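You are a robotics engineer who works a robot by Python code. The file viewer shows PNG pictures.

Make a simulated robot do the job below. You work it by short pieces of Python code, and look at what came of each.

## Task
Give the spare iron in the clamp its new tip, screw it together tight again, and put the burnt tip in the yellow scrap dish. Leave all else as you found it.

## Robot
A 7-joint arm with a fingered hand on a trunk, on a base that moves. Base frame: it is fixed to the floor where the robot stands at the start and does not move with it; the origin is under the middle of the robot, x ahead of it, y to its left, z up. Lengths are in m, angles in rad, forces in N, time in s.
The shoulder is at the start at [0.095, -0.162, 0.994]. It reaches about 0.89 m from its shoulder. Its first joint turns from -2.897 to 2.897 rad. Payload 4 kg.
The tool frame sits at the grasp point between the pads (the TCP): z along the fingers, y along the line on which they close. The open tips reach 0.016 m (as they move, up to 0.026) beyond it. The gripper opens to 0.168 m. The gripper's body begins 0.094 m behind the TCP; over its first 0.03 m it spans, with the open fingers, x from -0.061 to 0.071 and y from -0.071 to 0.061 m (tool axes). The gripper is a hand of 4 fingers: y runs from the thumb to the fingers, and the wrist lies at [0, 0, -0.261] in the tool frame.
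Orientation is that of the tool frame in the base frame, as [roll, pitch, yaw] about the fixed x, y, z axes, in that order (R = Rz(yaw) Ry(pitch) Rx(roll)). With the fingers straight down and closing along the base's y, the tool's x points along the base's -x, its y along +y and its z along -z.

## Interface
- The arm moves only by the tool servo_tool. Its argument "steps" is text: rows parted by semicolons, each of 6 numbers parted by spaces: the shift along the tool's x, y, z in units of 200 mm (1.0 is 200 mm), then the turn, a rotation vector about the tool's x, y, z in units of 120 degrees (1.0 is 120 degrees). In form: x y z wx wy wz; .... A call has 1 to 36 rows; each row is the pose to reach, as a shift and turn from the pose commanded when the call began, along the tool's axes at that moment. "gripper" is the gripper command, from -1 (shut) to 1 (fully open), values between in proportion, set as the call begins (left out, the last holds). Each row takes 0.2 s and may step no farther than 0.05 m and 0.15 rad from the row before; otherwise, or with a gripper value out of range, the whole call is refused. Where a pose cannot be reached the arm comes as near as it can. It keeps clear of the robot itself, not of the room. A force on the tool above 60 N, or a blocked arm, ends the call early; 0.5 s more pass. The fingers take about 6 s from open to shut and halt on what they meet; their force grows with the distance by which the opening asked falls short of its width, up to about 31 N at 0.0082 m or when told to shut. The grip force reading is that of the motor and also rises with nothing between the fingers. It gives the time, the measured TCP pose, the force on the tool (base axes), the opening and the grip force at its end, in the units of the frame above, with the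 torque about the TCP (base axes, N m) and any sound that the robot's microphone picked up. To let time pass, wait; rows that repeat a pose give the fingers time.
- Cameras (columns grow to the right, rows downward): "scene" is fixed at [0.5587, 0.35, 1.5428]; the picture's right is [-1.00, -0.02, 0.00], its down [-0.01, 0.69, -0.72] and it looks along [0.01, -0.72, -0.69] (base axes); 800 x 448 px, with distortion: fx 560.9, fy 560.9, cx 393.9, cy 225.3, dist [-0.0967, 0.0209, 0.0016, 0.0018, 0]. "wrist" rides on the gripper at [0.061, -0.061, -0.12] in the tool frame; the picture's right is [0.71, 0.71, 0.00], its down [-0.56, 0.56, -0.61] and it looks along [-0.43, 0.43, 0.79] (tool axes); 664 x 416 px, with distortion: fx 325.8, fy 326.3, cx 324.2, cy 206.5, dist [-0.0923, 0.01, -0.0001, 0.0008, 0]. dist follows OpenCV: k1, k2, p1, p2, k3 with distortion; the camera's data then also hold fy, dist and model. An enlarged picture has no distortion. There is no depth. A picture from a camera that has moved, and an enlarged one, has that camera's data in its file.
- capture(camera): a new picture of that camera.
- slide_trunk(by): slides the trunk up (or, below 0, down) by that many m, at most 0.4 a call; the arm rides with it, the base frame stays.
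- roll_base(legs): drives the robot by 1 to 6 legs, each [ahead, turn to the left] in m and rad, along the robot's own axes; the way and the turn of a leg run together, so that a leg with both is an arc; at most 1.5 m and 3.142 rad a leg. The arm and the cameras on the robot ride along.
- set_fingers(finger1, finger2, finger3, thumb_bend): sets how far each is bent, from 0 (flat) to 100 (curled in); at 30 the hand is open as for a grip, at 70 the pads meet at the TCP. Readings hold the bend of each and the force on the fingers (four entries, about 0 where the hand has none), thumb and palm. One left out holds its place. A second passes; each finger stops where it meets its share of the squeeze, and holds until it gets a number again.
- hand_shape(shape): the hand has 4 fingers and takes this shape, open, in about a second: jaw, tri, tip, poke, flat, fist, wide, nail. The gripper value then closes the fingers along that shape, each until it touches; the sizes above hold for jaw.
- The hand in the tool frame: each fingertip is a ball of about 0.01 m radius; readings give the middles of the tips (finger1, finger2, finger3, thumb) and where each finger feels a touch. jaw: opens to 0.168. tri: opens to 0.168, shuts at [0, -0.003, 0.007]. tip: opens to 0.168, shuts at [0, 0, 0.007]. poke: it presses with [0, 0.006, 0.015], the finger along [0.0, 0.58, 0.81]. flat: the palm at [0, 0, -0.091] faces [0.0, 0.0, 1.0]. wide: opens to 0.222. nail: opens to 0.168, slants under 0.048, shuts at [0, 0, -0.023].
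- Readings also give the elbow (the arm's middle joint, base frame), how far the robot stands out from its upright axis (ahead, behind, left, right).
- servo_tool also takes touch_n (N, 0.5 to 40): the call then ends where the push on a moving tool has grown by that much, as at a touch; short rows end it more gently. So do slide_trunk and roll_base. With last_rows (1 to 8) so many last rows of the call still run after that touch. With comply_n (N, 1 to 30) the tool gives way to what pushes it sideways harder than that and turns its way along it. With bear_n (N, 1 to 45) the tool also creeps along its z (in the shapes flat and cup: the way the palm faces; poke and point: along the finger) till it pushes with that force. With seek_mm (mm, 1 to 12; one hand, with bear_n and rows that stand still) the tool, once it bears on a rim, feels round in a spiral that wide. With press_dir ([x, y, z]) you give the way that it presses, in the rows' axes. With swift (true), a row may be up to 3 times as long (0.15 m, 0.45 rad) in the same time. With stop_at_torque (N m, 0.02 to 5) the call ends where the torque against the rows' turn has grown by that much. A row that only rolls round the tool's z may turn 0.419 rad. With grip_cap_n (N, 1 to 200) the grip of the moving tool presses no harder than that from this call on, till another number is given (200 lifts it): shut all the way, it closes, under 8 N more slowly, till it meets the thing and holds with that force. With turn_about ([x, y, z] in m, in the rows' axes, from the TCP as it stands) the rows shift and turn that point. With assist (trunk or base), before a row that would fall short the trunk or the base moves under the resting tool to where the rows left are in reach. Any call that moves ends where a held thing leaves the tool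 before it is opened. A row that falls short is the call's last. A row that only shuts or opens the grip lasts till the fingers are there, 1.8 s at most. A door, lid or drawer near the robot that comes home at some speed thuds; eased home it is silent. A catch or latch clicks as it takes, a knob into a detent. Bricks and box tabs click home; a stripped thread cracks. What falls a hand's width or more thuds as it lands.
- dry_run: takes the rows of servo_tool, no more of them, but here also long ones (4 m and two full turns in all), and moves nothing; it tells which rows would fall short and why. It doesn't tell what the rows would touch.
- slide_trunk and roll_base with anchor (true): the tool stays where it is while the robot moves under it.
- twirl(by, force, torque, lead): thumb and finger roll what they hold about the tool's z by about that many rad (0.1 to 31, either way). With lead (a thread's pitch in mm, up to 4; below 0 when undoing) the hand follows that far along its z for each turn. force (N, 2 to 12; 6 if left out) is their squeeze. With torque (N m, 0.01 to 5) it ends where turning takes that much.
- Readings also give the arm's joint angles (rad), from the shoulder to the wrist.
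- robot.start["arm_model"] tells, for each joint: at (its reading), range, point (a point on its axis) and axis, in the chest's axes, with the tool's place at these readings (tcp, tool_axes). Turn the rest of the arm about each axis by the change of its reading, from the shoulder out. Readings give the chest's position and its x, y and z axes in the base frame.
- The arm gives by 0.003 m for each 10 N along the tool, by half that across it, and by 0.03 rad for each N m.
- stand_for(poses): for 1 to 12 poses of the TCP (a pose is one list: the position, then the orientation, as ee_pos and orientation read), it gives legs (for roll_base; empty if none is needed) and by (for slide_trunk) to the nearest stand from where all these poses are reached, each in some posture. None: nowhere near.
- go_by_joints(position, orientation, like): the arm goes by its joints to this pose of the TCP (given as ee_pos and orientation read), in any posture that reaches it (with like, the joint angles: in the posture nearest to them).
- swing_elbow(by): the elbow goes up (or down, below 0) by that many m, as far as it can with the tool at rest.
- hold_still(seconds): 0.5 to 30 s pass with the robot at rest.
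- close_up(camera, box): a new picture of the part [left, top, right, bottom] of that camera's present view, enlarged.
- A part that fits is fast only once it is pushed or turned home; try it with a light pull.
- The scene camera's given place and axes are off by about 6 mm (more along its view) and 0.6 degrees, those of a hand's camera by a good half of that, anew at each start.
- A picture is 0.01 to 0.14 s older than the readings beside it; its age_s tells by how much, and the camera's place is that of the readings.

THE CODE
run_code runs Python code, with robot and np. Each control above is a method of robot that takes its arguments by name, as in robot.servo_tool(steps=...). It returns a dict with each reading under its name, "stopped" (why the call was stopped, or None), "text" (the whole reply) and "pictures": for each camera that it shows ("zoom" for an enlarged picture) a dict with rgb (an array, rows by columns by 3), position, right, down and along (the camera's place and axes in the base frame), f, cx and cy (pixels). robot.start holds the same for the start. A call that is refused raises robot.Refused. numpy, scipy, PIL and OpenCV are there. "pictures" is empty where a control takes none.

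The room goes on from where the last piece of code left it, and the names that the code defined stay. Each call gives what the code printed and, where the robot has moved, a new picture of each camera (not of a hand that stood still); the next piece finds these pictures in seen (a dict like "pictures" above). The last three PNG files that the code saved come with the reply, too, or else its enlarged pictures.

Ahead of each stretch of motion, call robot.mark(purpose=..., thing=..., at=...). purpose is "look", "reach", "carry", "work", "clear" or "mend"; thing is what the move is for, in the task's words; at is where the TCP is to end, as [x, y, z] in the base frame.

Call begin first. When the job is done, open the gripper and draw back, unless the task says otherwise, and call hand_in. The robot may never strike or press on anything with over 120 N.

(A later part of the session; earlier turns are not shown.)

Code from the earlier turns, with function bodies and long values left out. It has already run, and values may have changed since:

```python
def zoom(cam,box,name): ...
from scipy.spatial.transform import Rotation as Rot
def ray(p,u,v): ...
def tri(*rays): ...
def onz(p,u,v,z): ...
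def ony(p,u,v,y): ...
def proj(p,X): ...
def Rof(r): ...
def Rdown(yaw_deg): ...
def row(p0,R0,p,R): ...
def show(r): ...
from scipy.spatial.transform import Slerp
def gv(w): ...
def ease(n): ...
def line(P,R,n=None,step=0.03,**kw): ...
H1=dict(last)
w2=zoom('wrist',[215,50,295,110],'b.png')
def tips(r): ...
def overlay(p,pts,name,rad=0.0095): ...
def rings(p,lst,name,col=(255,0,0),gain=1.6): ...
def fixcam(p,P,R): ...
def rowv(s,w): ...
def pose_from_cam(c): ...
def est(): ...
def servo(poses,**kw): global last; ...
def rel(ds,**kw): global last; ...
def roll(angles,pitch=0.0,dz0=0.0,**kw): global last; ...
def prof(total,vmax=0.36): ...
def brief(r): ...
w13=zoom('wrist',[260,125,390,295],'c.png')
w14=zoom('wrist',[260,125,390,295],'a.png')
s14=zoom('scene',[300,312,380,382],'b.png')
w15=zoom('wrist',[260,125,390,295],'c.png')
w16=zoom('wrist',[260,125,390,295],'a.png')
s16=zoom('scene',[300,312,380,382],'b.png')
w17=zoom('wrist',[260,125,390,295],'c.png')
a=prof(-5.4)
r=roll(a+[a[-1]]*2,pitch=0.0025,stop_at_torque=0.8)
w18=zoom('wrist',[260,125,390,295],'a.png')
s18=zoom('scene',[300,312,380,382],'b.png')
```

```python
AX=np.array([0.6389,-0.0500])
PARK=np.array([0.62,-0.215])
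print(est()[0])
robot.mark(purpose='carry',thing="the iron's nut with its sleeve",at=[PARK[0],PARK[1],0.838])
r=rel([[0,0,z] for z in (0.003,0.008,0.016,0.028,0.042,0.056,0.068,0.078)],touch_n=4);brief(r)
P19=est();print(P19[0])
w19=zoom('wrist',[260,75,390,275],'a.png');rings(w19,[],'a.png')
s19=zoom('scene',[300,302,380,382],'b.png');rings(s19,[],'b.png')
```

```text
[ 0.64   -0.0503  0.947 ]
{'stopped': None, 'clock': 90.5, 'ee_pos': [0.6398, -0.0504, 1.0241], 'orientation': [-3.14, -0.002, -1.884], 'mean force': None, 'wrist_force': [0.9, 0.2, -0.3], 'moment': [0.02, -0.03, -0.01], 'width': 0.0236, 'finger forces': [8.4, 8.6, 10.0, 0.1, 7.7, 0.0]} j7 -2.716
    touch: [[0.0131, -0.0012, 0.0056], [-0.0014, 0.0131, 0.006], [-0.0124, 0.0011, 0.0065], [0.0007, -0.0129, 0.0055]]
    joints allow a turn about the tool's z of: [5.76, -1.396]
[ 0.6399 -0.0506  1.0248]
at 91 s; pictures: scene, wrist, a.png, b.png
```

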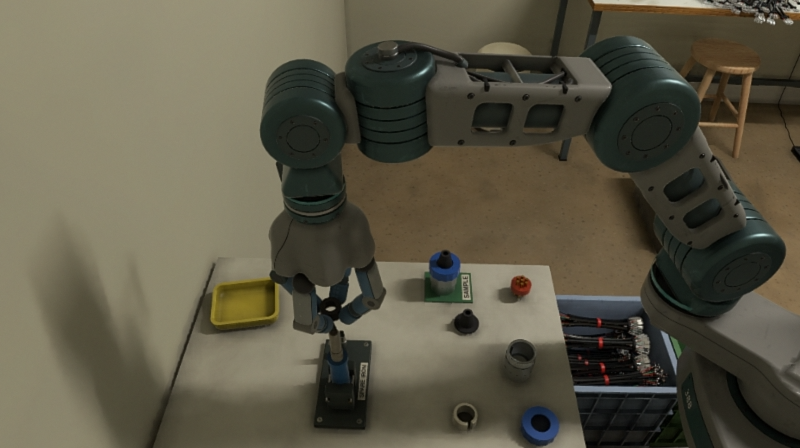

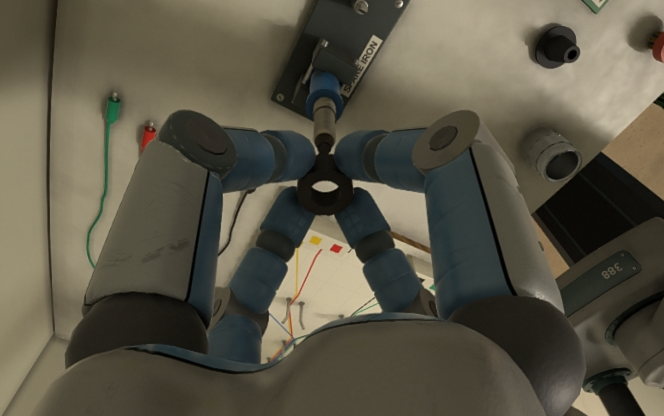

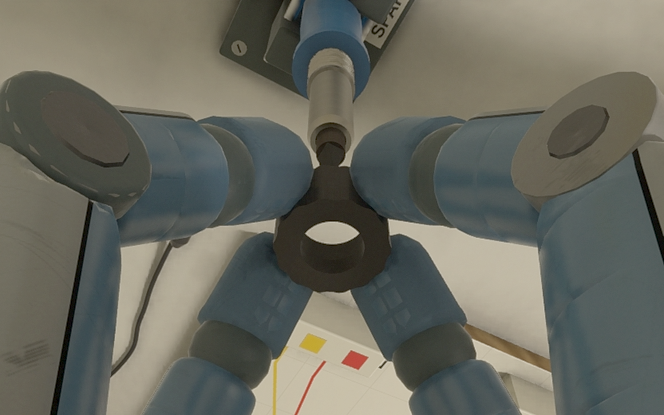

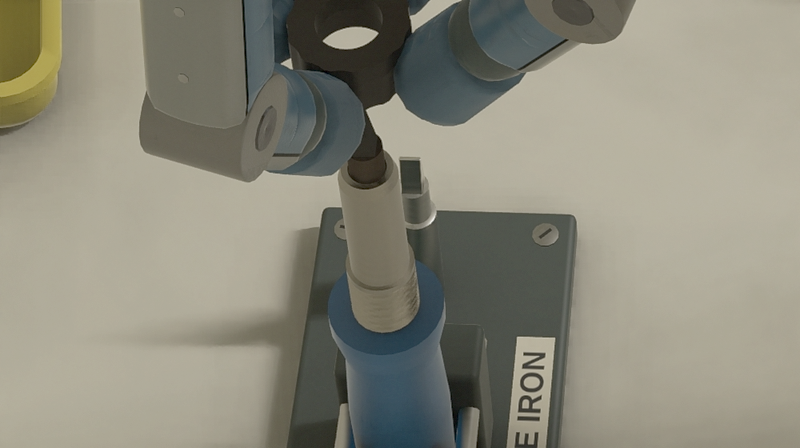

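```python
def curve(pts,rad=0.03):
    # polyline with rounded corners, densely sampled
    pts=[np.array(p,float) for p in pts];out=[pts[0]]
    for i in range(1,len(pts)-1):
        a,b,c=pts[i-1:i+2];ra=rad[i-1] if hasattr(rad,'__len__') else rad
        la,lc=np.linalg.norm(a-b),np.linalg.norm(c-b)
        A=b+(a-b)/la*min(ra,la*(1 if i==1 else .5));C=b+(c-b)/lc*min(ra,lc*(1 if i==len(pts)-2 else .5))
        out+=[(1-t)**2*A+2*t*(1-t)*b+t*t*C for t in np.linspace(0,1,20)]
    out.append(pts[-1]);out=np.array(out)
    s=np.r_[0,np.cumsum(np.linalg.norm(np.diff(out,axis=0),axis=1))]
    return out,s
def path(pts,R,rad=0.03,step=0.022,n=None,rspan=(0,1)):
    p0,R0=est()
    out,s=curve([p0]+list(pts),rad)
    if n is None: n=int(max(3,np.ceil(s[-1]/step),np.ceil((R0.inv()*R).magnitude()/0.095/(rspan[1]-rspan[0]))))
    sl=Slerp([0,1],Rot.concatenate([R0,R]))
    return [(np.array([np.interp(e*s[-1],s,out[:,k]) for k in range(3)]),sl(float(np.clip((e-rspan[0])/(rspan[1]-rspan[0]),0,1)))) for e in ease(n)]
NP=np.array([0.548,-0.098])
robot.mark(purpose='carry',thing="the iron's nut",at=[NP[0],NP[1],0.838])
r=servo(path([[NP[0],NP[1],1.025],[NP[0],NP[1],0.853]],Rdown(225),rad=0.04));brief(r)
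P20=est();print(P20[0])
w20=zoom('wrist',[260,125,390,245],'c.png');rings(w20,[],'c.png')
r=rel([[0,0,-z] for z in (0.004,0.008,0.0105,0.012,0.0135,0.015,0.0165,0.018,0.0195,0.021,0.0225,0.024)],touch_n=2);brief(r)
P21=est();print(P21[0])
w21=zoom('wrist',[260,125,390,245],'a.png');rings(w21,[],'a.png')
s21=zoom('scene',[360,325,440,395],'b.png');rings(s21,[],'b.png')
```

```text
{'stopped': None, 'clock': 93.5, 'ee_pos': [0.5472, -0.0977, 0.8539], 'orientation': [3.137, 0.002, -2.354], 'mean force': None, 'wrist_force': [-1.0, 0.5, -0.2], 'moment': [0.0, 0.01, 0.01], 'width': 0.0237, 'finger forces': [8.2, 8.4, 9.3, 0.1, 7.7, 0.0]} j7 -2.232
    touch: [[0.0124, -0.001, 0.0063], [-0.0015, 0.0134, 0.0058], [-0.0115, 0.0017, 0.0057], [0.0008, -0.0126, 0.0055]]
    joints allow a turn about the tool's z of: [5.236, -0.698]
[ 0.5479 -0.0983  0.8534]
{'stopped': "stopped in row 8: the force on the tool changed by as much as was asked; the commanded pose now lies on the row's line, as far along as the tool got", 'clock': 95.6, 'ee_pos': [0.5457, -0.0972, 0.8371], 'orientation': [3.137, 0.004, -2.354], 'mean force': None, 'wrist_force': [0.7, -0.4, 0.7], 'moment': [0.03, -0.03, 0.01], 'width': 0.0237, 'finger forces': [8.0, 9.0, 10.6, 0.0, 7.8, 0.0]} j7 -2.234
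    touch: [[0.0132, -0.0006, 0.0062], [-0.0006, 0.012, 0.0062], [-0.0128, 0.0011, 0.007], [0.0011, -0.0127, 0.0064]]
    joints allow a turn about the tool's z of: [5.236, -0.698]
    stopped in row 8: the force on the tool changed by as much as was asked; the commanded pose now lies on the row's line, as far along as the tool got
[ 0.5469 -0.0976  0.8374]
at 96 s; pictures: scene, wrist, c.png, a.png, b.png
```

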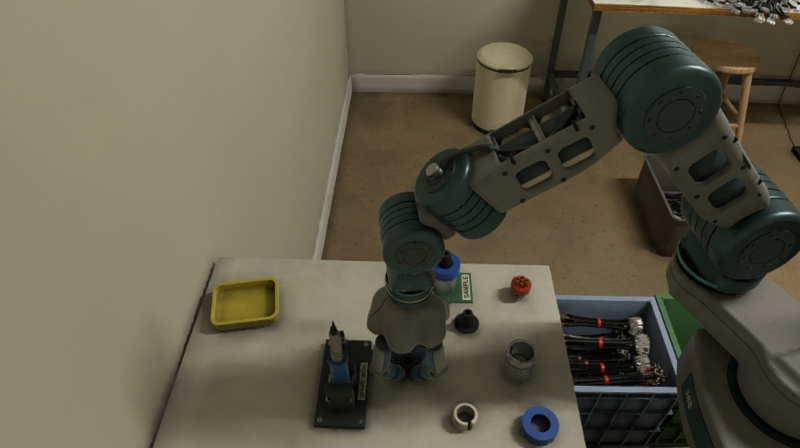

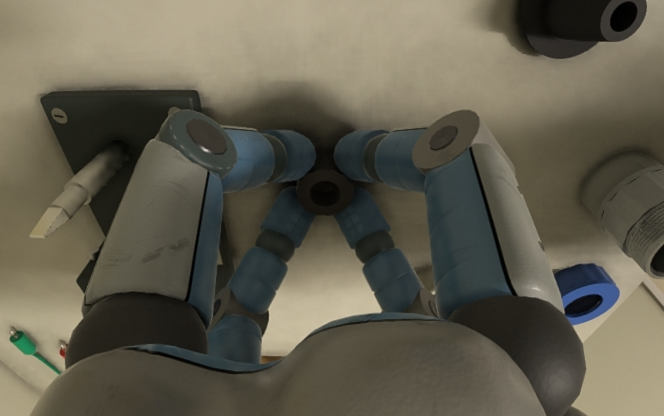

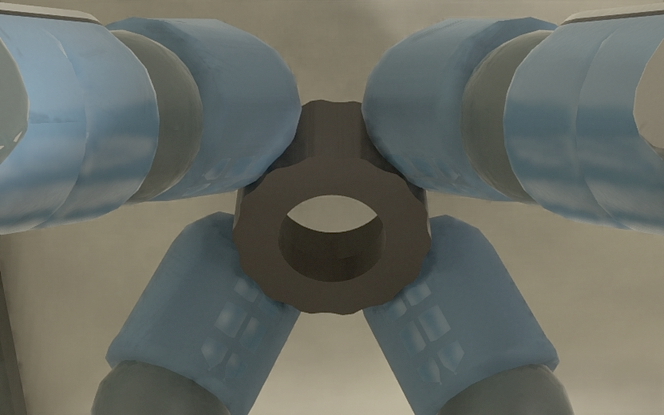

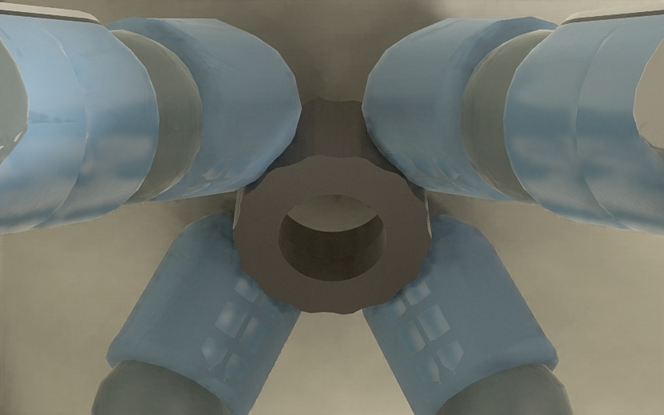

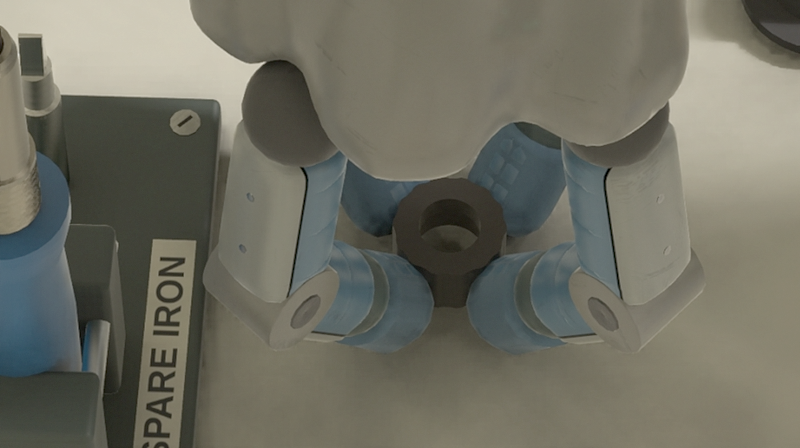

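```python
w22=zoom('wrist',[15,125,155,250],'c.png');rings(w22,[],'c.png')
robot.mark(purpose='clear',thing="the iron's nut",at=[NP[0],NP[1],0.839])
r=rel([[0,0,0.0005],[0,0,0.001],[0,0,0.001],[0,0,0.0015]],gripper=gv(0.04));brief(r)
P23=est();print(P23[0])
w23=zoom('wrist',[260,125,390,245],'a.png');rings(w23,[],'a.png')
s23=zoom('scene',[300,312,380,382],'b.png');rings(s23,[],'b.png')
```

```text
{'stopped': None, 'clock': 97.6, 'ee_pos': [0.5472, -0.0977, 0.8394], 'orientation': [3.137, 0.004, -2.354], 'mean force': None, 'wrist_force': [0.6, -0.5, -0.1], 'moment': [-0.01, 0.0, -0.01], 'width': 0.0414, 'finger forces': [0.0, 0.0, 0.0, 0.0, 0.1, 0.0]} j7 -2.234
    joints allow a turn about the tool's z of: [5.236, -0.698]
[ 0.548  -0.0979  0.8394]
at 98 s; pictures: scene, wrist, c.png, a.png, b.png
```

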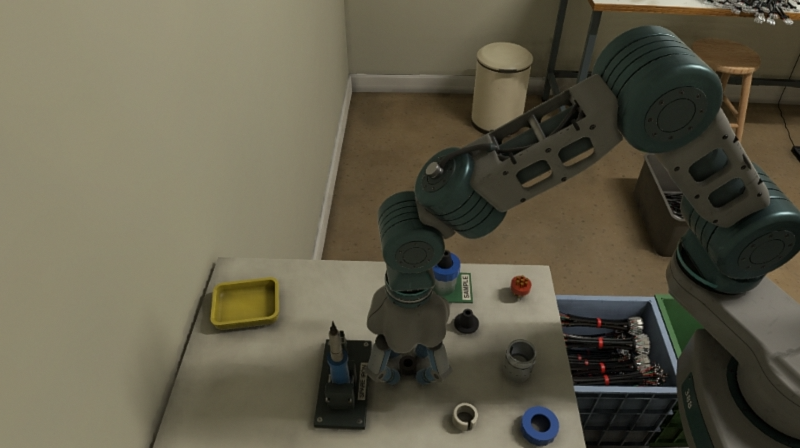

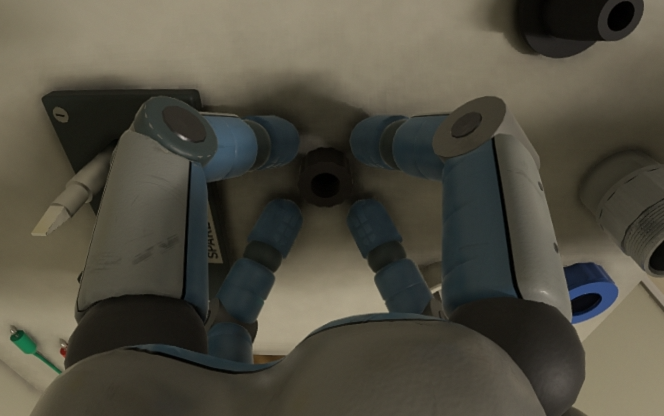

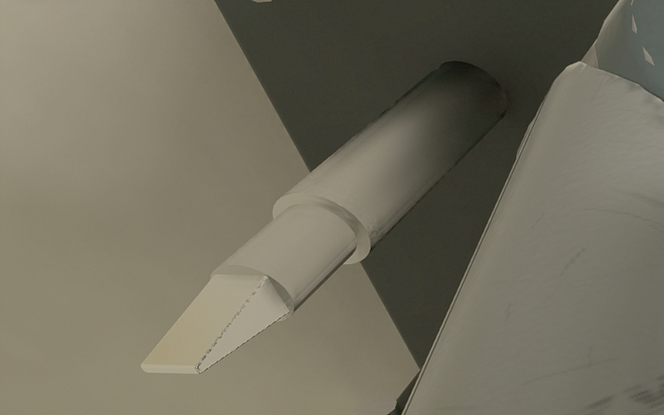

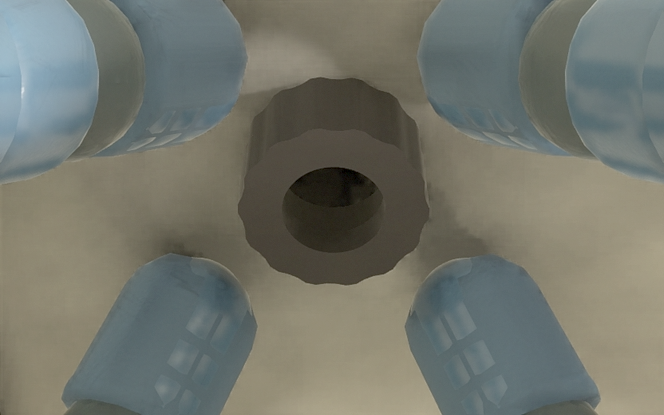

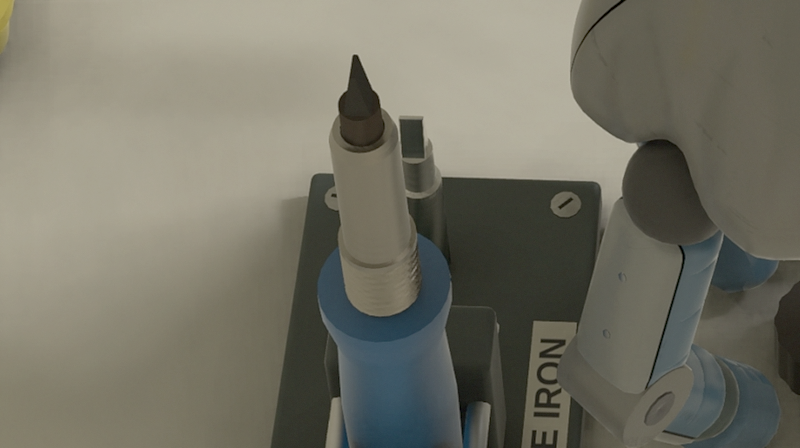

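```python
def axz(p,u,v,xy):
    o,d=ray(p,u,v);t=((np.array(xy)-o[:2])@d[:2])/(d[:2]@d[:2]);return o+t*d
print('nut top now',axz(fixcam(w23,*P23),333,207,P23[0][:2]),'held',axz(fixcam(w21,*P21),332,235,P21[0][:2]))
c22=fixcam(w22,*P21);c2=fixcam(w2,[0.640,-0.0486,1.044],Rof(H1))
print('new apex',tri(ray(c22,170,369),ray(c2,288,256),ray(s23,411,118)))
print('new neck top',tri(ray(c22,252,293),ray(c2,304,228),ray(s23,415,146)))
print('new shoulder',tri(ray(c22,321,229),ray(c2,321,201),ray(s23,419,179)))
print('new base',tri(ray(c22,473,90),ray(c2,362,129)))
print('flange',axz(s23,378,238,AX),'handle top',axz(s23,382,287,AX))
robot.mark(purpose='reach',thing="the iron's sleeve",at=[AX[0],AX[1],0.967])
r=servo(path([[NP[0],NP[1],1.035],[AX[0],AX[1],1.035],[AX[0],AX[1],0.967]],Rdown(135),rad=[0.04,0.03],step=0.016,rspan=(0.1,0.85)),gripper=gv(0.036));brief(r)
P24=est();print(P24[0],P24[1].as_euler('xyz'))
w24=zoom('wrist',[260,115,390,255],'a.png');rings(fixcam(w24,*P24),[(AX[0],AX[1],0.9737,0.0055),(AX[0],AX[1],0.938,0.0075)],'a.png')
```

```text
nut top now [ 0.5476 -0.0979  0.8319] held [ 0.5465 -0.0976  0.8364]
new apex (array([ 0.6414, -0.1149,  0.8851]), [0.0005412246743174572, 0.00046235951653524423, 0.00023485114690060613])
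new neck top (array([ 0.6412, -0.1152,  0.8735]), [0.00040386467205533937, 0.0006250063186462934, 0.00037165943443728583])
new shoulder (array([ 0.6412, -0.115 ,  0.8612]), [0.0005551177584078958, 0.000515530795686795, 0.0003696071858944071])
new base (array([ 0.6413, -0.1148,  0.8253]), [0.00047310923727636456, 0.00047310923727637166])
flange [ 0.639  -0.05    0.9357] handle top [ 0.6394 -0.0499  0.918 ]
{'stopped': None, 'clock': 102.5, 'ee_pos': [0.6387, -0.0485, 0.9653], 'orientation': [-3.138, 0.004, 2.358], 'mean force': None, 'wrist_force': [-0.6, 0.6, 0.6], 'moment': [-0.03, 0.01, 0.01], 'width': 0.0351, 'finger forces': [0.1, 0.1, 0.0, 0.0, 0.0, 0.0]} j7 -0.665
    joints allow a turn about the tool's z of: [3.665, -2.269]
[ 0.6382 -0.0489  0.9656] [-3.1386  0.0032  2.3599]
at 103 s; pictures: scene, wrist, a.png
```

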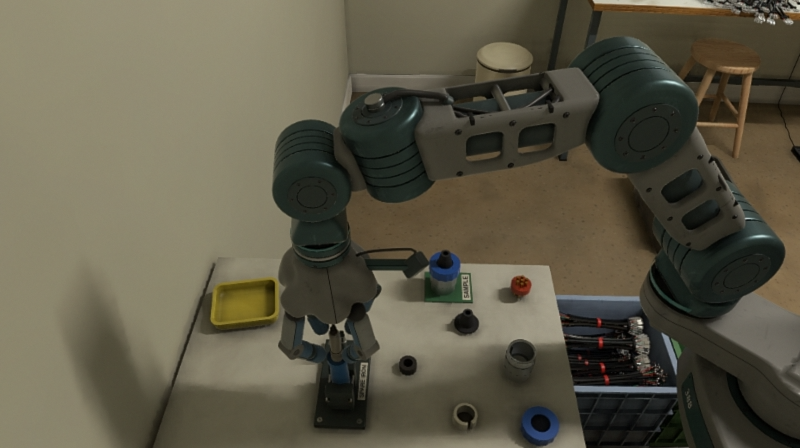

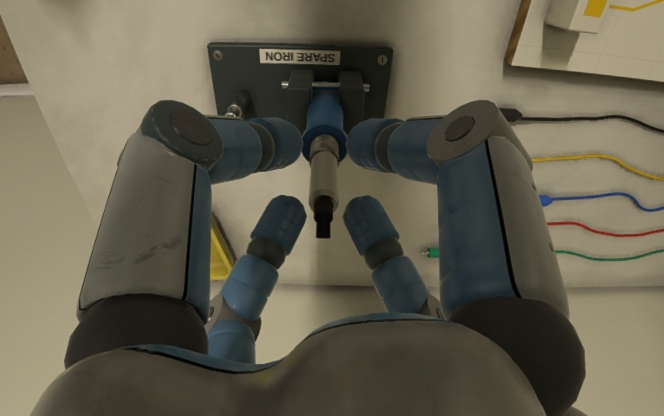

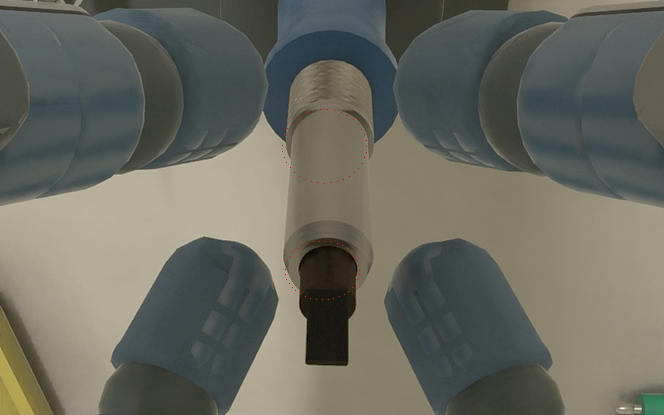

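```python
r=rel([[0.0006,-0.0005,0.001]]*8,gripper=-1,grip_cap_n=8);brief(r);print(r['fingertips'],r['bend'])
P25=est();print(P25[0],P25[1].as_euler('xyz'))
w25=zoom('wrist',[260,115,390,255],'a.png');rings(w25,[],'a.png')
s25=zoom('scene',[300,312,380,382],'b.png');rings(s25,[],'b.png')
```

```text
{'stopped': None, 'clock': 104.3, 'ee_pos': [0.6375, -0.0498, 0.9666], 'orientation': [-3.14, 0.004, 2.358], 'mean force': [0.18, -0.3, 0.45], 'wrist_force': [0.1, -0.8, -0.2], 'moment': [-0.01, 0.0, 0.02], 'width': 0.0093, 'finger forces': [4.8, 5.2, 5.9, 0.0, 5.6, 0.0]} j7 -0.667
    touch: [[0.0075, 0.0014, 0.0061], [0.0002, 0.0067, 0.006], [-0.0059, -0.0016, 0.0073], [-0.0001, -0.0056, 0.0062]]
    joints allow a turn about the tool's z of: [3.665, -2.269]
[[0.0138, 0.0001, 0.0063], [-0.0005, 0.0143, 0.0065], [-0.0132, -0.0008, 0.0072], [0.0003, -0.0143, 0.0065]] [68.0, 68.0, 68.0, 68.0]
[ 0.6383 -0.0496  0.9669] [-3.1398  0.0041  2.3583]
at 104 s; pictures: scene, wrist, a.png, b.png
```

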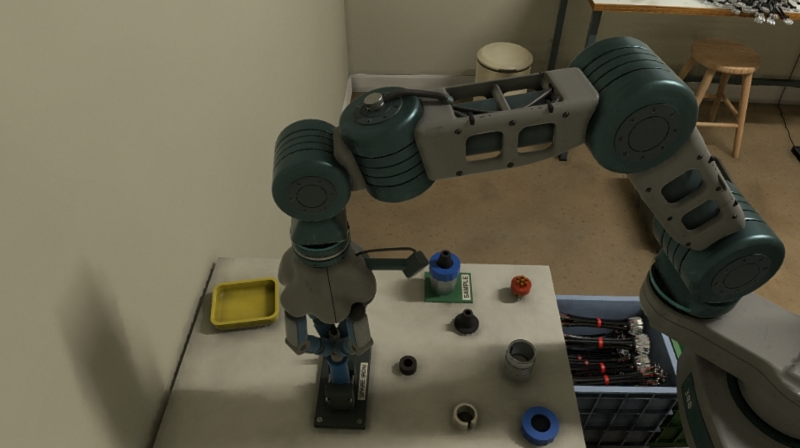

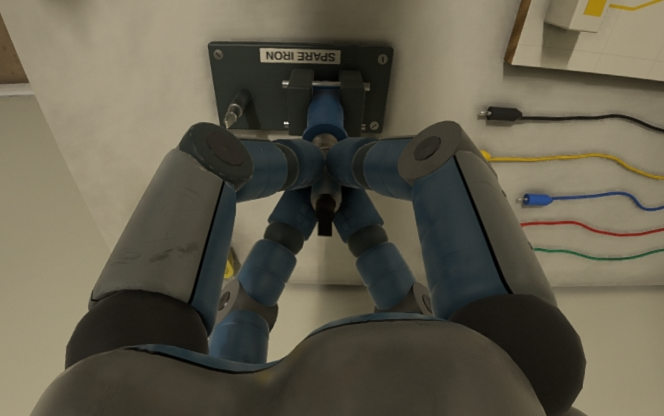

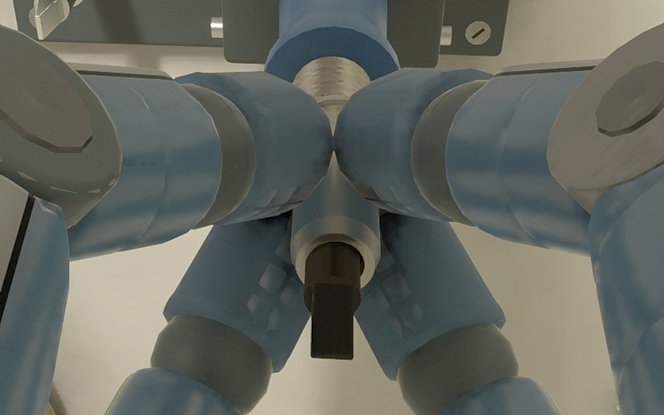

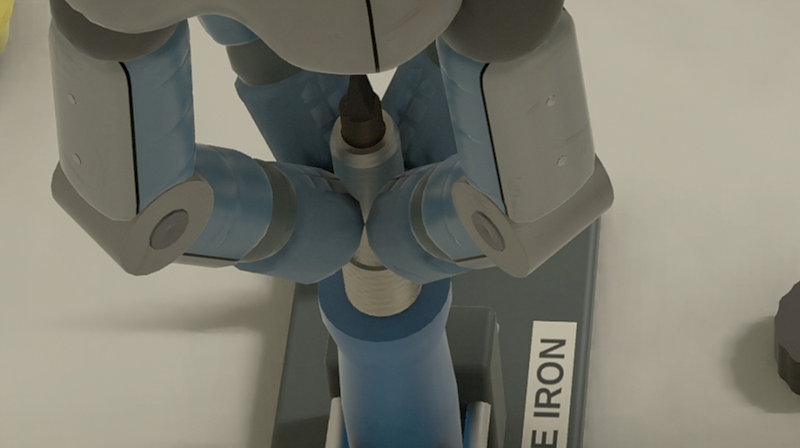

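```python
SP=np.array([0.615,-0.215])
robot.mark(purpose='carry',thing="the iron's sleeve",at=[SP[0],SP[1],0.851])
r=rel([[0,0,z] for z in (0.003,0.008,0.016,0.028,0.042,0.054,0.064,0.072)],touch_n=4);brief(r)
P26=est();print(P26[0])
w26=zoom('wrist',[260,75,390,235],'a.png');rings(w26,[],'a.png')
s26=zoom('scene',[295,292,375,372],'b.png');rings(s26,[],'b.png')
```

```text
{'stopped': None, 'clock': 107.8, 'ee_pos': [0.6395, -0.0489, 1.0402], 'orientation': [-3.14, 0.004, 2.358], 'mean force': None, 'wrist_force': [-1.0, -0.5, 0.1], 'moment': [-0.02, -0.02, 0.05], 'width': 0.0091, 'finger forces': [5.7, 4.9, 5.9, 0.1, 5.0, 0.1]} j7 -0.73
    touch: [[0.0067, 0.0003, 0.0056], [0.0011, 0.0078, 0.006], [-0.0057, -0.0003, 0.0068], [-0.0004, -0.0056, 0.0062]]
    joints allow a turn about the tool's z of: [5.061, -3.316]
[ 0.6399 -0.0489  1.0398]
at 108 s; pictures: scene, wrist, a.png, b.png
```

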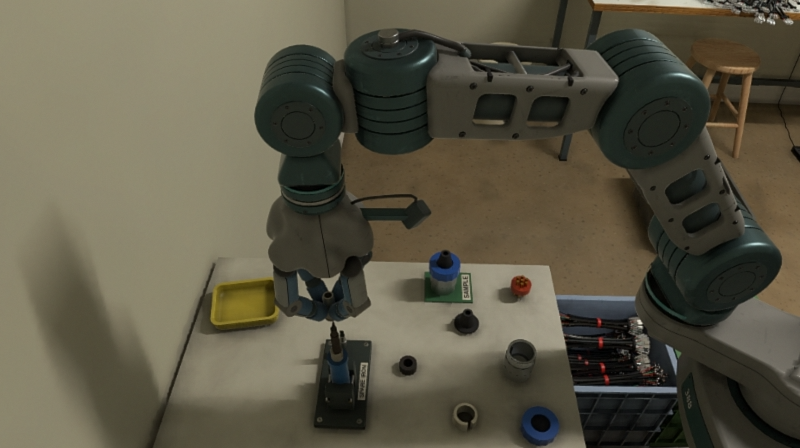

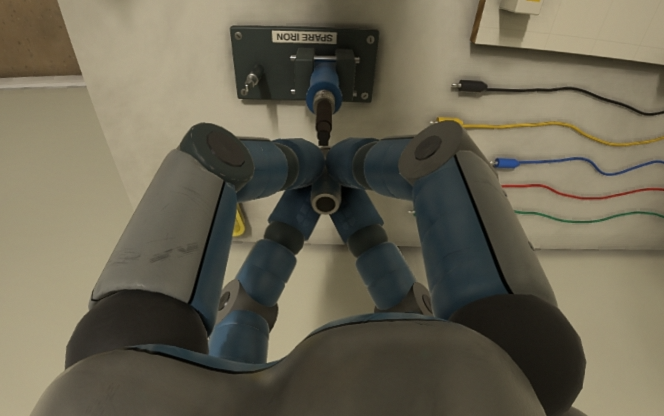

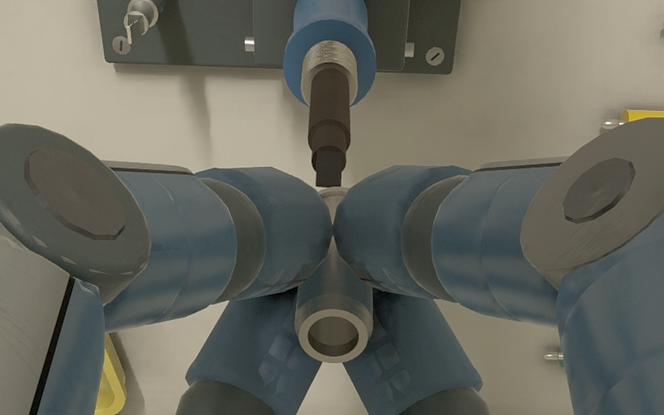

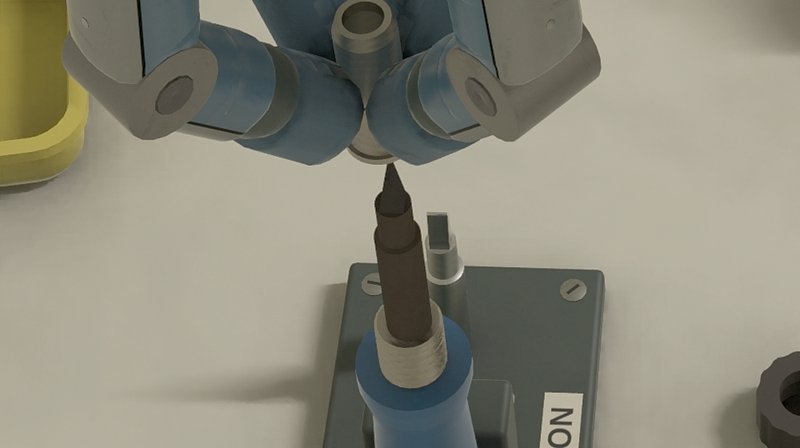

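```python
r=servo(path([[SP[0],SP[1],1.04],[SP[0],SP[1],0.861]],Rdown(135),rad=0.08,step=0.025));brief(r)
P27=est();print(P27[0],P27[1].as_euler('xyz'))
r=rel([[0,0,-z] for z in (0.003,0.0055,0.007,0.008,0.009,0.010,0.011,0.012,0.013,0.014,0.015,0.016)],touch_n=1.5);brief(r)
P28=est();print(P28[0])
w28=zoom('wrist',[260,115,390,255],'a.png');rings(w28,[],'a.png')
s28=zoom('scene',[315,255,395,325],'b.png');rings(s28,[],'b.png')
```

```text
{'stopped': None, 'clock': 110.8, 'ee_pos': [0.6126, -0.2149, 0.86], 'orientation': [-3.14, 0.004, 2.353], 'mean force': None, 'wrist_force': [0.1, -0.3, -0.6], 'moment': [0.03, -0.01, 0.0], 'width': 0.0088, 'finger forces': [5.7, 5.7, 5.9, 0.0, 5.3, 0.0]} j7 -0.953
    touch: [[0.0065, 0.0006, 0.0058], [-0.0002, 0.0069, 0.0056], [-0.0062, -0.0006, 0.0072], [-0.0004, -0.0065, 0.0069]]
    joints allow a turn about the tool's z of: [4.014, -2.094]
[ 0.6126 -0.2158  0.86  ] [-3.1393  0.004   2.3527]
{'stopped': "stopped in row 11: the force on the tool changed by as much as was asked; the commanded pose now lies on the row's line, as far along as the tool got", 'clock': 113.5, 'ee_pos': [0.613, -0.2168, 0.8478], 'orientation': [-3.14, 0.005, 2.353], 'mean force': None, 'wrist_force': [0.5, 0.0, 1.6], 'moment': [0.02, -0.01, 0.01], 'width': 0.0087, 'finger forces': [5.5, 5.6, 5.4, 0.1, 5.3, 0.1]} j7 -0.951
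    touch: [[0.0068, 0.0009, 0.0053], [0.0007, 0.0071, 0.0057], [-0.0063, -0.0011, 0.0062], [0.0003, -0.0061, 0.0064]]
    joints allow a turn about the tool's z of: [4.014, -2.094]
    stopped in row 11: the force on the tool changed by as much as was asked; the commanded pose now lies on the row's line, as far along as the tool got
[ 0.6138 -0.2161  0.8479]
at 114 s; pictures: scene, wrist, a.png, b.png
```

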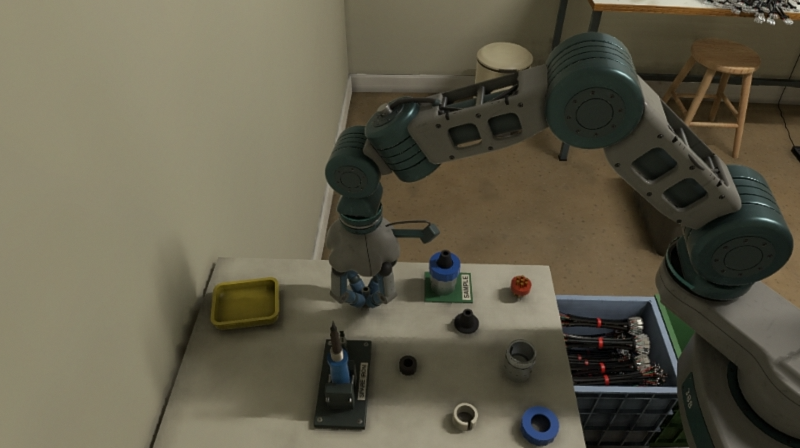

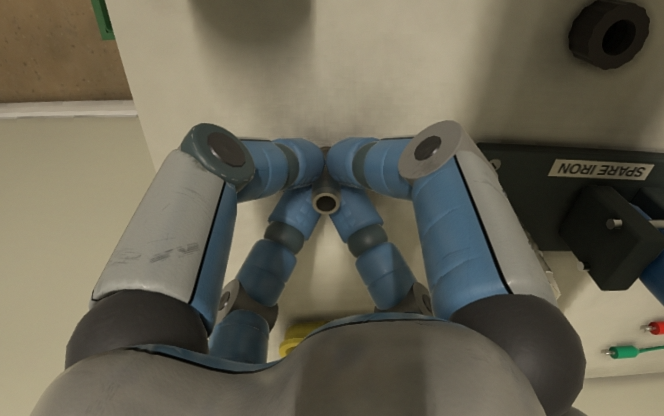

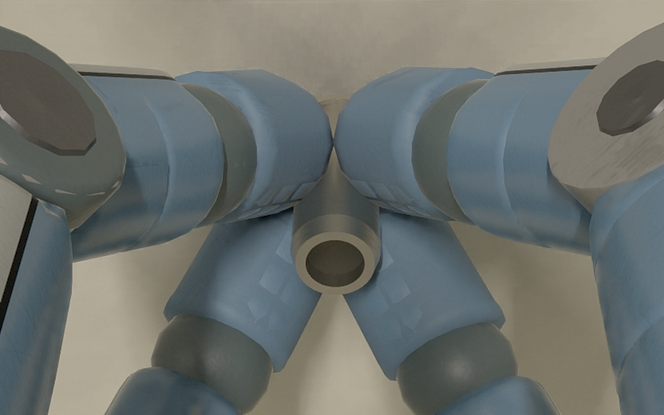

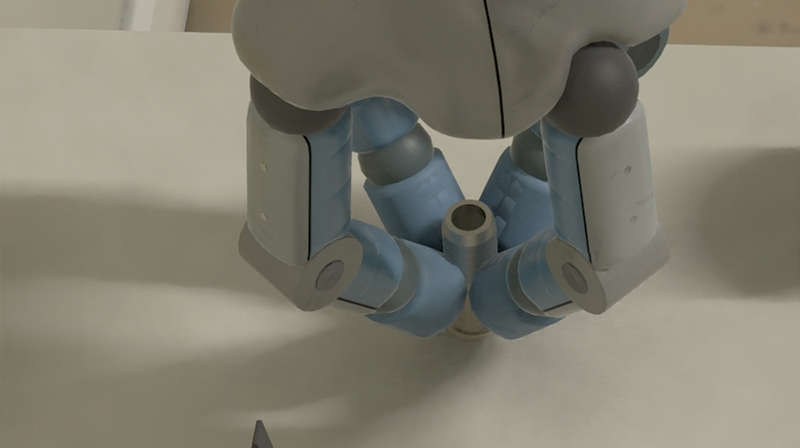

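```python
robot.mark(purpose='clear',thing="the iron's sleeve",at=[0.6135,-0.216,0.848])
r=rel([[0,0,0]],gripper=gv(0.032));brief(r)
P29=est();print(P29[0])
w29=zoom('wrist',[260,115,390,255],'c.png');rings(w29,[],'c.png')
assert r['width']>0.026
robot.mark(purpose='reach',thing="the burnt tip",at=[AX[0],AX[1],0.9705])
r=servo(path([[P29[0][0],P29[0][1],1.035],[AX[0],AX[1],1.035],[AX[0],AX[1],0.9705]],Rdown(135),rad=[0.08,0.03],step=0.022));brief(r)
P30=est();print(P30[0],P30[1].as_euler('xyz'))
w30=zoom('wrist',[260,115,390,255],'a.png');rings(fixcam(w30,*P30),[(AX[0],AX[1],0.972,0.0055),(AX[0],AX[1],0.936,0.0075)],'a.png')
s30=zoom('scene',[315,255,395,325],'b.png');rings(s30,[],'b.png')
```

```text
{'stopped': None, 'clock': 114.7, 'ee_pos': [0.6131, -0.2169, 0.8474], 'orientation': [-3.14, 0.004, 2.353], 'mean force': [-0.04, -0.04, 0.59], 'wrist_force': [0.2, 0.1, 0.3], 'moment': [0.02, 0.0, -0.03], 'width': 0.0322, 'finger forces': [0.0, 0.1, 0.1, 0.0, 0.0, 0.0]} j7 -0.951
    joints allow a turn about the tool's z of: [4.014, -2.094]
[ 0.6139 -0.2162  0.8475]
{'stopped': None, 'clock': 118.8, 'ee_pos': [0.6386, -0.0502, 0.972], 'orientation': [3.141, -0.005, 2.352], 'mean force': None, 'wrist_force': [-0.5, 0.4, 0.1], 'moment': [0.03, 0.0, 0.01], 'width': 0.032, 'finger forces': [0.1, 0.1, 0.1, 0.0, 0.0, 0.1]} j7 -0.641
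    joints allow a turn about the tool's z of: [3.84, -3.665]
[ 0.6384 -0.0496  0.9709] [ 3.1415 -0.0053  2.3526]
at 119 s; pictures: scene, wrist, c.png, a.png, b.png
```

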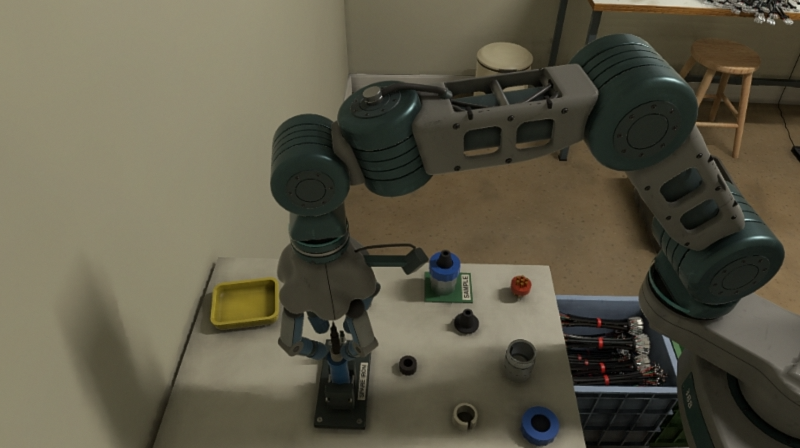

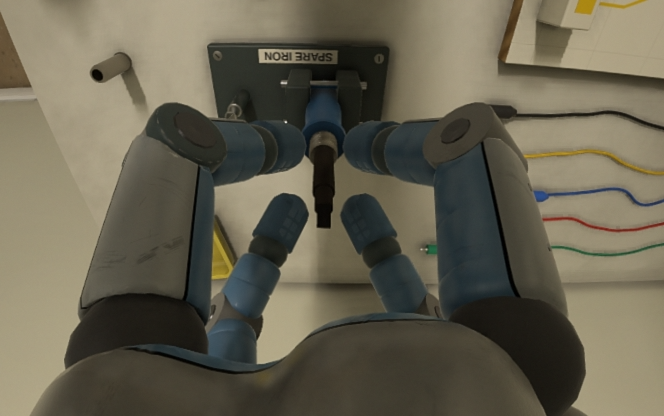

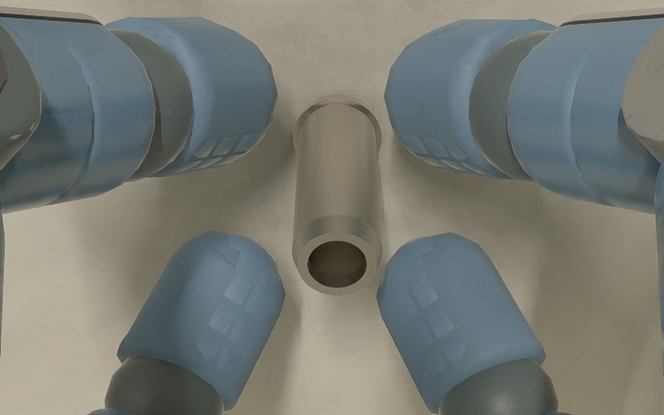

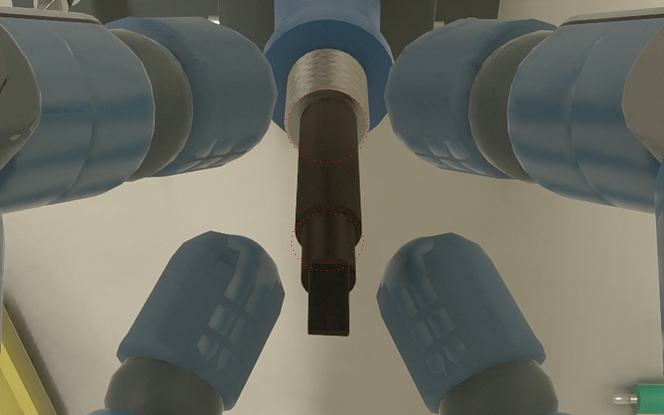

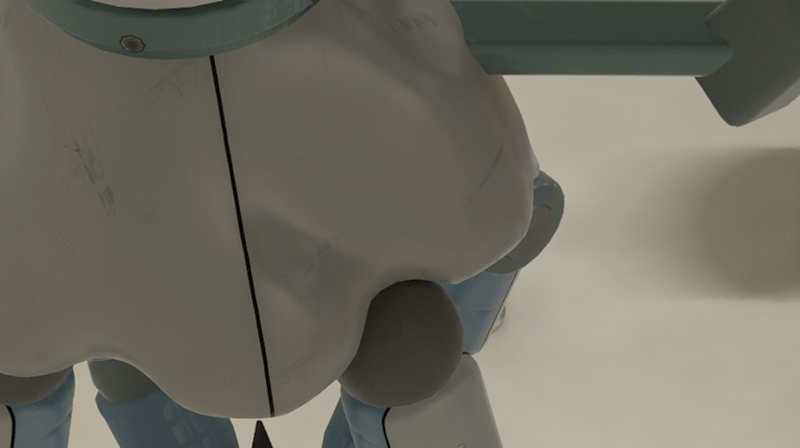

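```python
r=rel([[0.0004,-0.0003,-0.0005]]*8,gripper=-1,grip_cap_n=8);brief(r);print(r['fingertips'],r['bend'])
P31=est();print(P31[0],P31[1].as_euler('xyz'))
w31=zoom('wrist',[260,115,390,255],'a.png');rings(w31,[],'a.png')
s31=zoom('scene',[300,312,380,382],'b.png');rings(s31,[],'b.png')
```

```text
{'stopped': None, 'clock': 121.8, 'ee_pos': [0.6391, -0.0514, 0.9706], 'orientation': [-3.14, -0.005, 2.351], 'mean force': [0.02, -2.27, 0.25], 'wrist_force': [-0.4, -2.6, 0.1], 'moment': [-0.09, 0.0, -0.01], 'width': 0.0064, 'finger forces': [6.0, 6.0, 8.1, 0.0, 7.6, 0.1]} j7 -0.644
    touch: [[0.0047, 0.001, 0.0064], [-0.0011, 0.0062, 0.0059], [-0.0051, -0.0001, 0.0056], [0.0005, -0.0044, 0.0062]]
    joints allow a turn about the tool's z of: [3.84, -3.665]
[[0.0116, -0.0001, 0.0071], [0.0001, 0.0137, 0.0059], [-0.0112, 0.0003, 0.006], [-0.0001, -0.0106, 0.0053]] [69.0, 69.0, 69.0, 69.0]
[ 0.6387 -0.0513  0.9703] [-3.1405 -0.0058  2.3514]
at 122 s; pictures: scene, wrist, a.png, b.png
```

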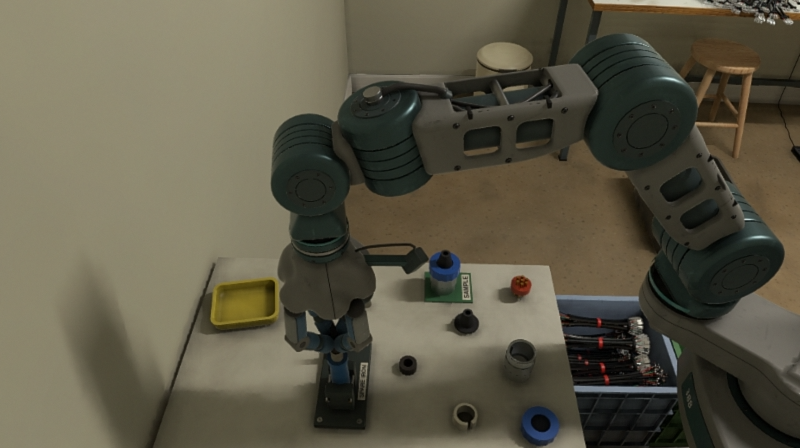

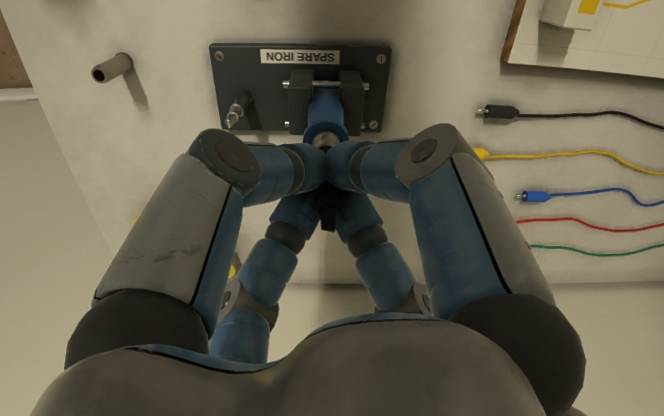

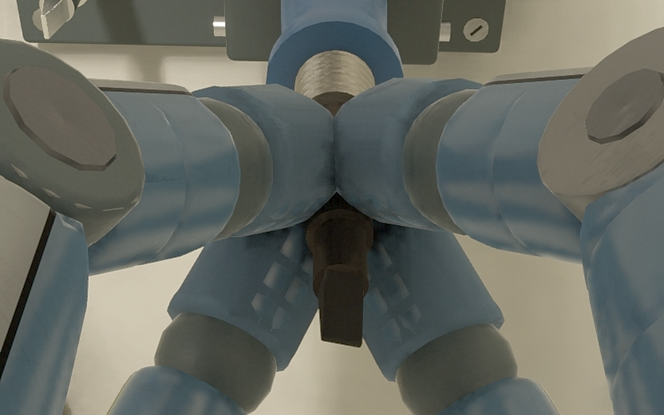

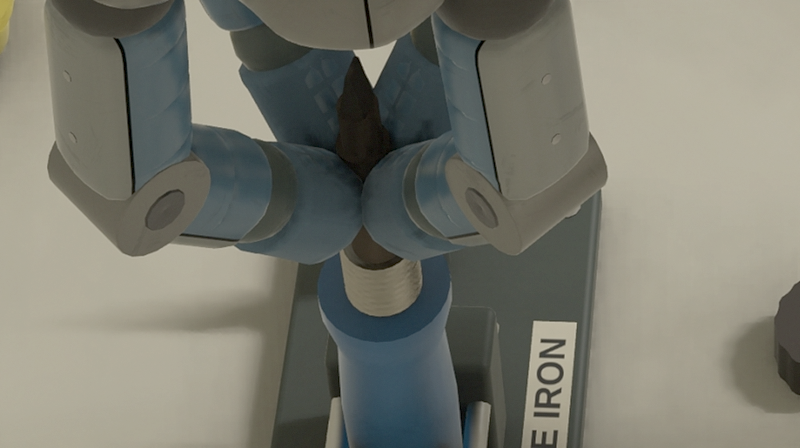

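```python
robot.mark(purpose='carry',thing="the burnt tip",at=[0.79,-0.2,0.86])
r=rel([[0,-0.0006,z] for z in (0.001,0.005,0.012,0.022,0.034,0.045,0.052)],touch_n=5);brief(r)
P32=est();print(P32[0])
w32=zoom('wrist',[260,75,390,245],'a.png');rings(w32,[],'a.png')
s32=zoom('scene',[295,300,375,380],'b.png');rings(s32,[],'b.png')
s33=zoom('scene',[195,262,295,340],'c.png');rings(s33,[],'c.png')
```

```text
{'stopped': None, 'clock': 124.5, 'ee_pos': [0.6386, -0.0516, 1.0226], 'orientation': [3.141, -0.005, 2.352], 'mean force': None, 'wrist_force': [-0.1, 0.0, 0.8], 'moment': [-0.01, 0.04, 0.01], 'width': 0.0053, 'finger forces': [4.4, 4.6, 5.6, 0.0, 4.9, 0.0]} j7 -0.642
    touch: [[0.0059, 0.0005, 0.0063], [-0.0011, 0.0064, 0.0061], [-0.0038, -0.0005, 0.0064], [0.0007, -0.0035, 0.0072]]
    joints allow a turn about the tool's z of: [3.84, -3.491]
[ 0.6393 -0.0513  1.0224]
at 124 s; pictures: scene, wrist, a.png, b.png, c.png
```

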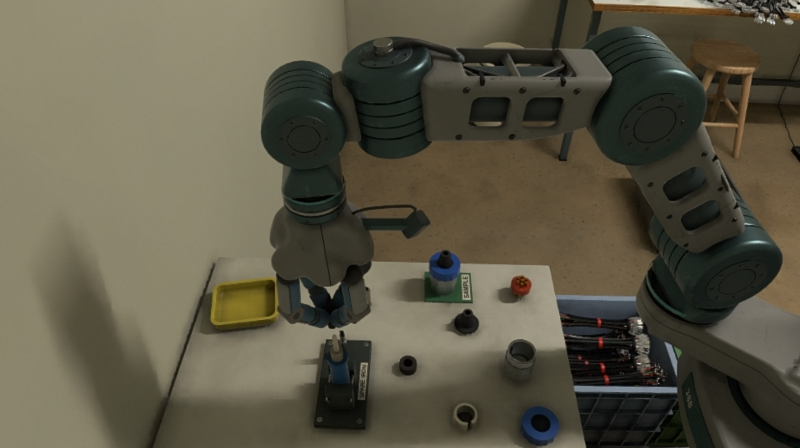

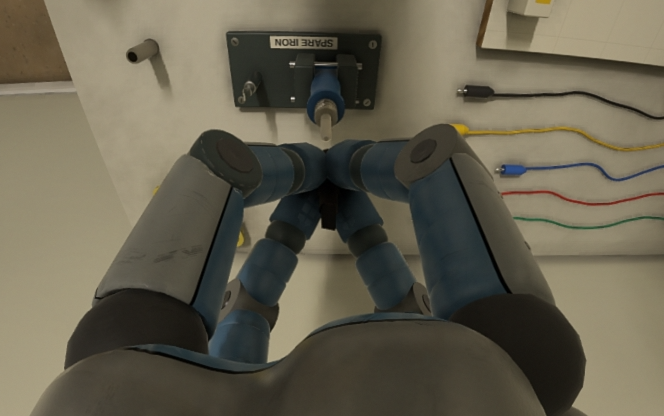

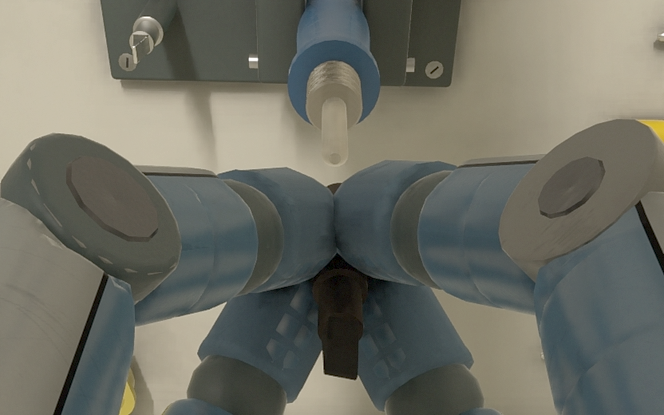

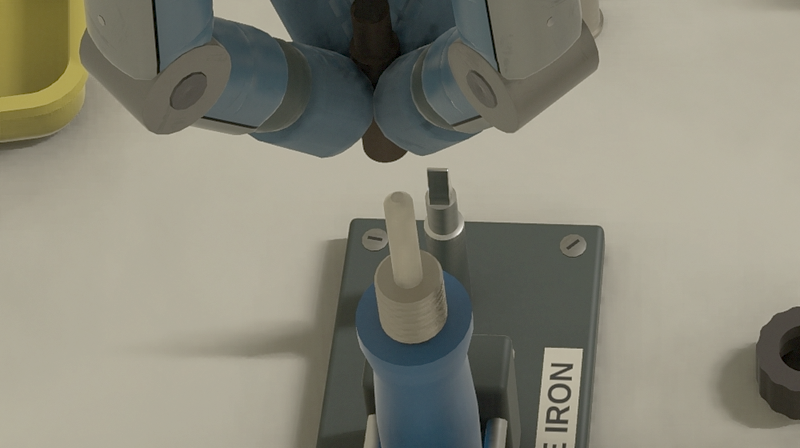

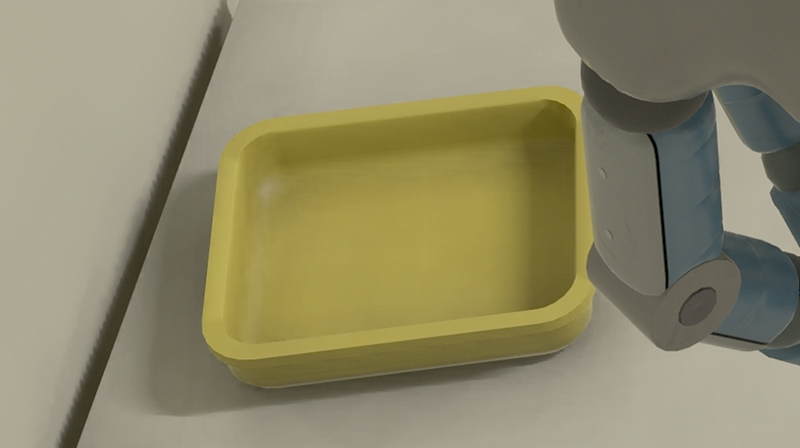

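```python
c32=fixcam(w32,*P32)
print('rod top',tri(ray(c32,335,157),ray(s32,399,199)),'boss',tri(ray(c32,334,107),ray(s32,408,276)))
cs=[onz(s33,u,v,0.838) for u,v in ((240,135),(577,96),(574,303),(222,346))];print(np.array(cs),np.mean(cs,0))
print('wall',onz(s33,150,225,0.818))
for lean in (20,23,26):
    RD=Rot.from_euler('y',-lean,degrees=True)*Rdown(135)
    ps=path([[0.80,-0.198,1.0],[0.805,-0.2,0.872]],RD,rad=0.08,step=0.022,rspan=(0.05,0.65))
    p0,R0=est()
    print(lean,robot.dry_run(steps='; '.join(row(p0,R0,p,R) for p,R in ps))['text'])
```

```text
rod top (array([ 0.6389, -0.0498,  0.966 ]), [6.342945109736594e-05, 6.342945109732133e-05]) boss (array([ 0.639 , -0.0499,  0.9353]), [0.00011592054014884843, 0.00011592054014882867])
[[ 0.8605 -0.2324  0.838 ]
 [ 0.7655 -0.2488  0.838 ]
 [ 0.7536 -0.1743  0.838 ]
 [ 0.847  -0.1582  0.838 ]] [ 0.8067 -0.2034  0.838 ]
wall [ 0.8869 -0.2148  0.818 ]
20 every row is in reach
fingertips at the last pose, as now bent (base frame): [[0.798, -0.19, 0.864], [0.816, -0.189, 0.87], [0.815, -0.207, 0.87], [0.8, -0.207, 0.863]]
23 every row is in reach
fingertips at the last pose, as now bent (base frame): [[0.799, -0.19, 0.863], [0.816, -0.189, 0.871], [0.815, -0.207, 0.87], [0.8, -0.207, 0.863]]
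26 every row is in reach
fingertips at the last pose, as now bent (base frame): [[0.799, -0.19, 0.863], [0.816, -0.189, 0.871], [0.815, -0.207, 0.871], [0.801, -0.207, 0.863]]
at 124 s; pictures: scene, wrist
```

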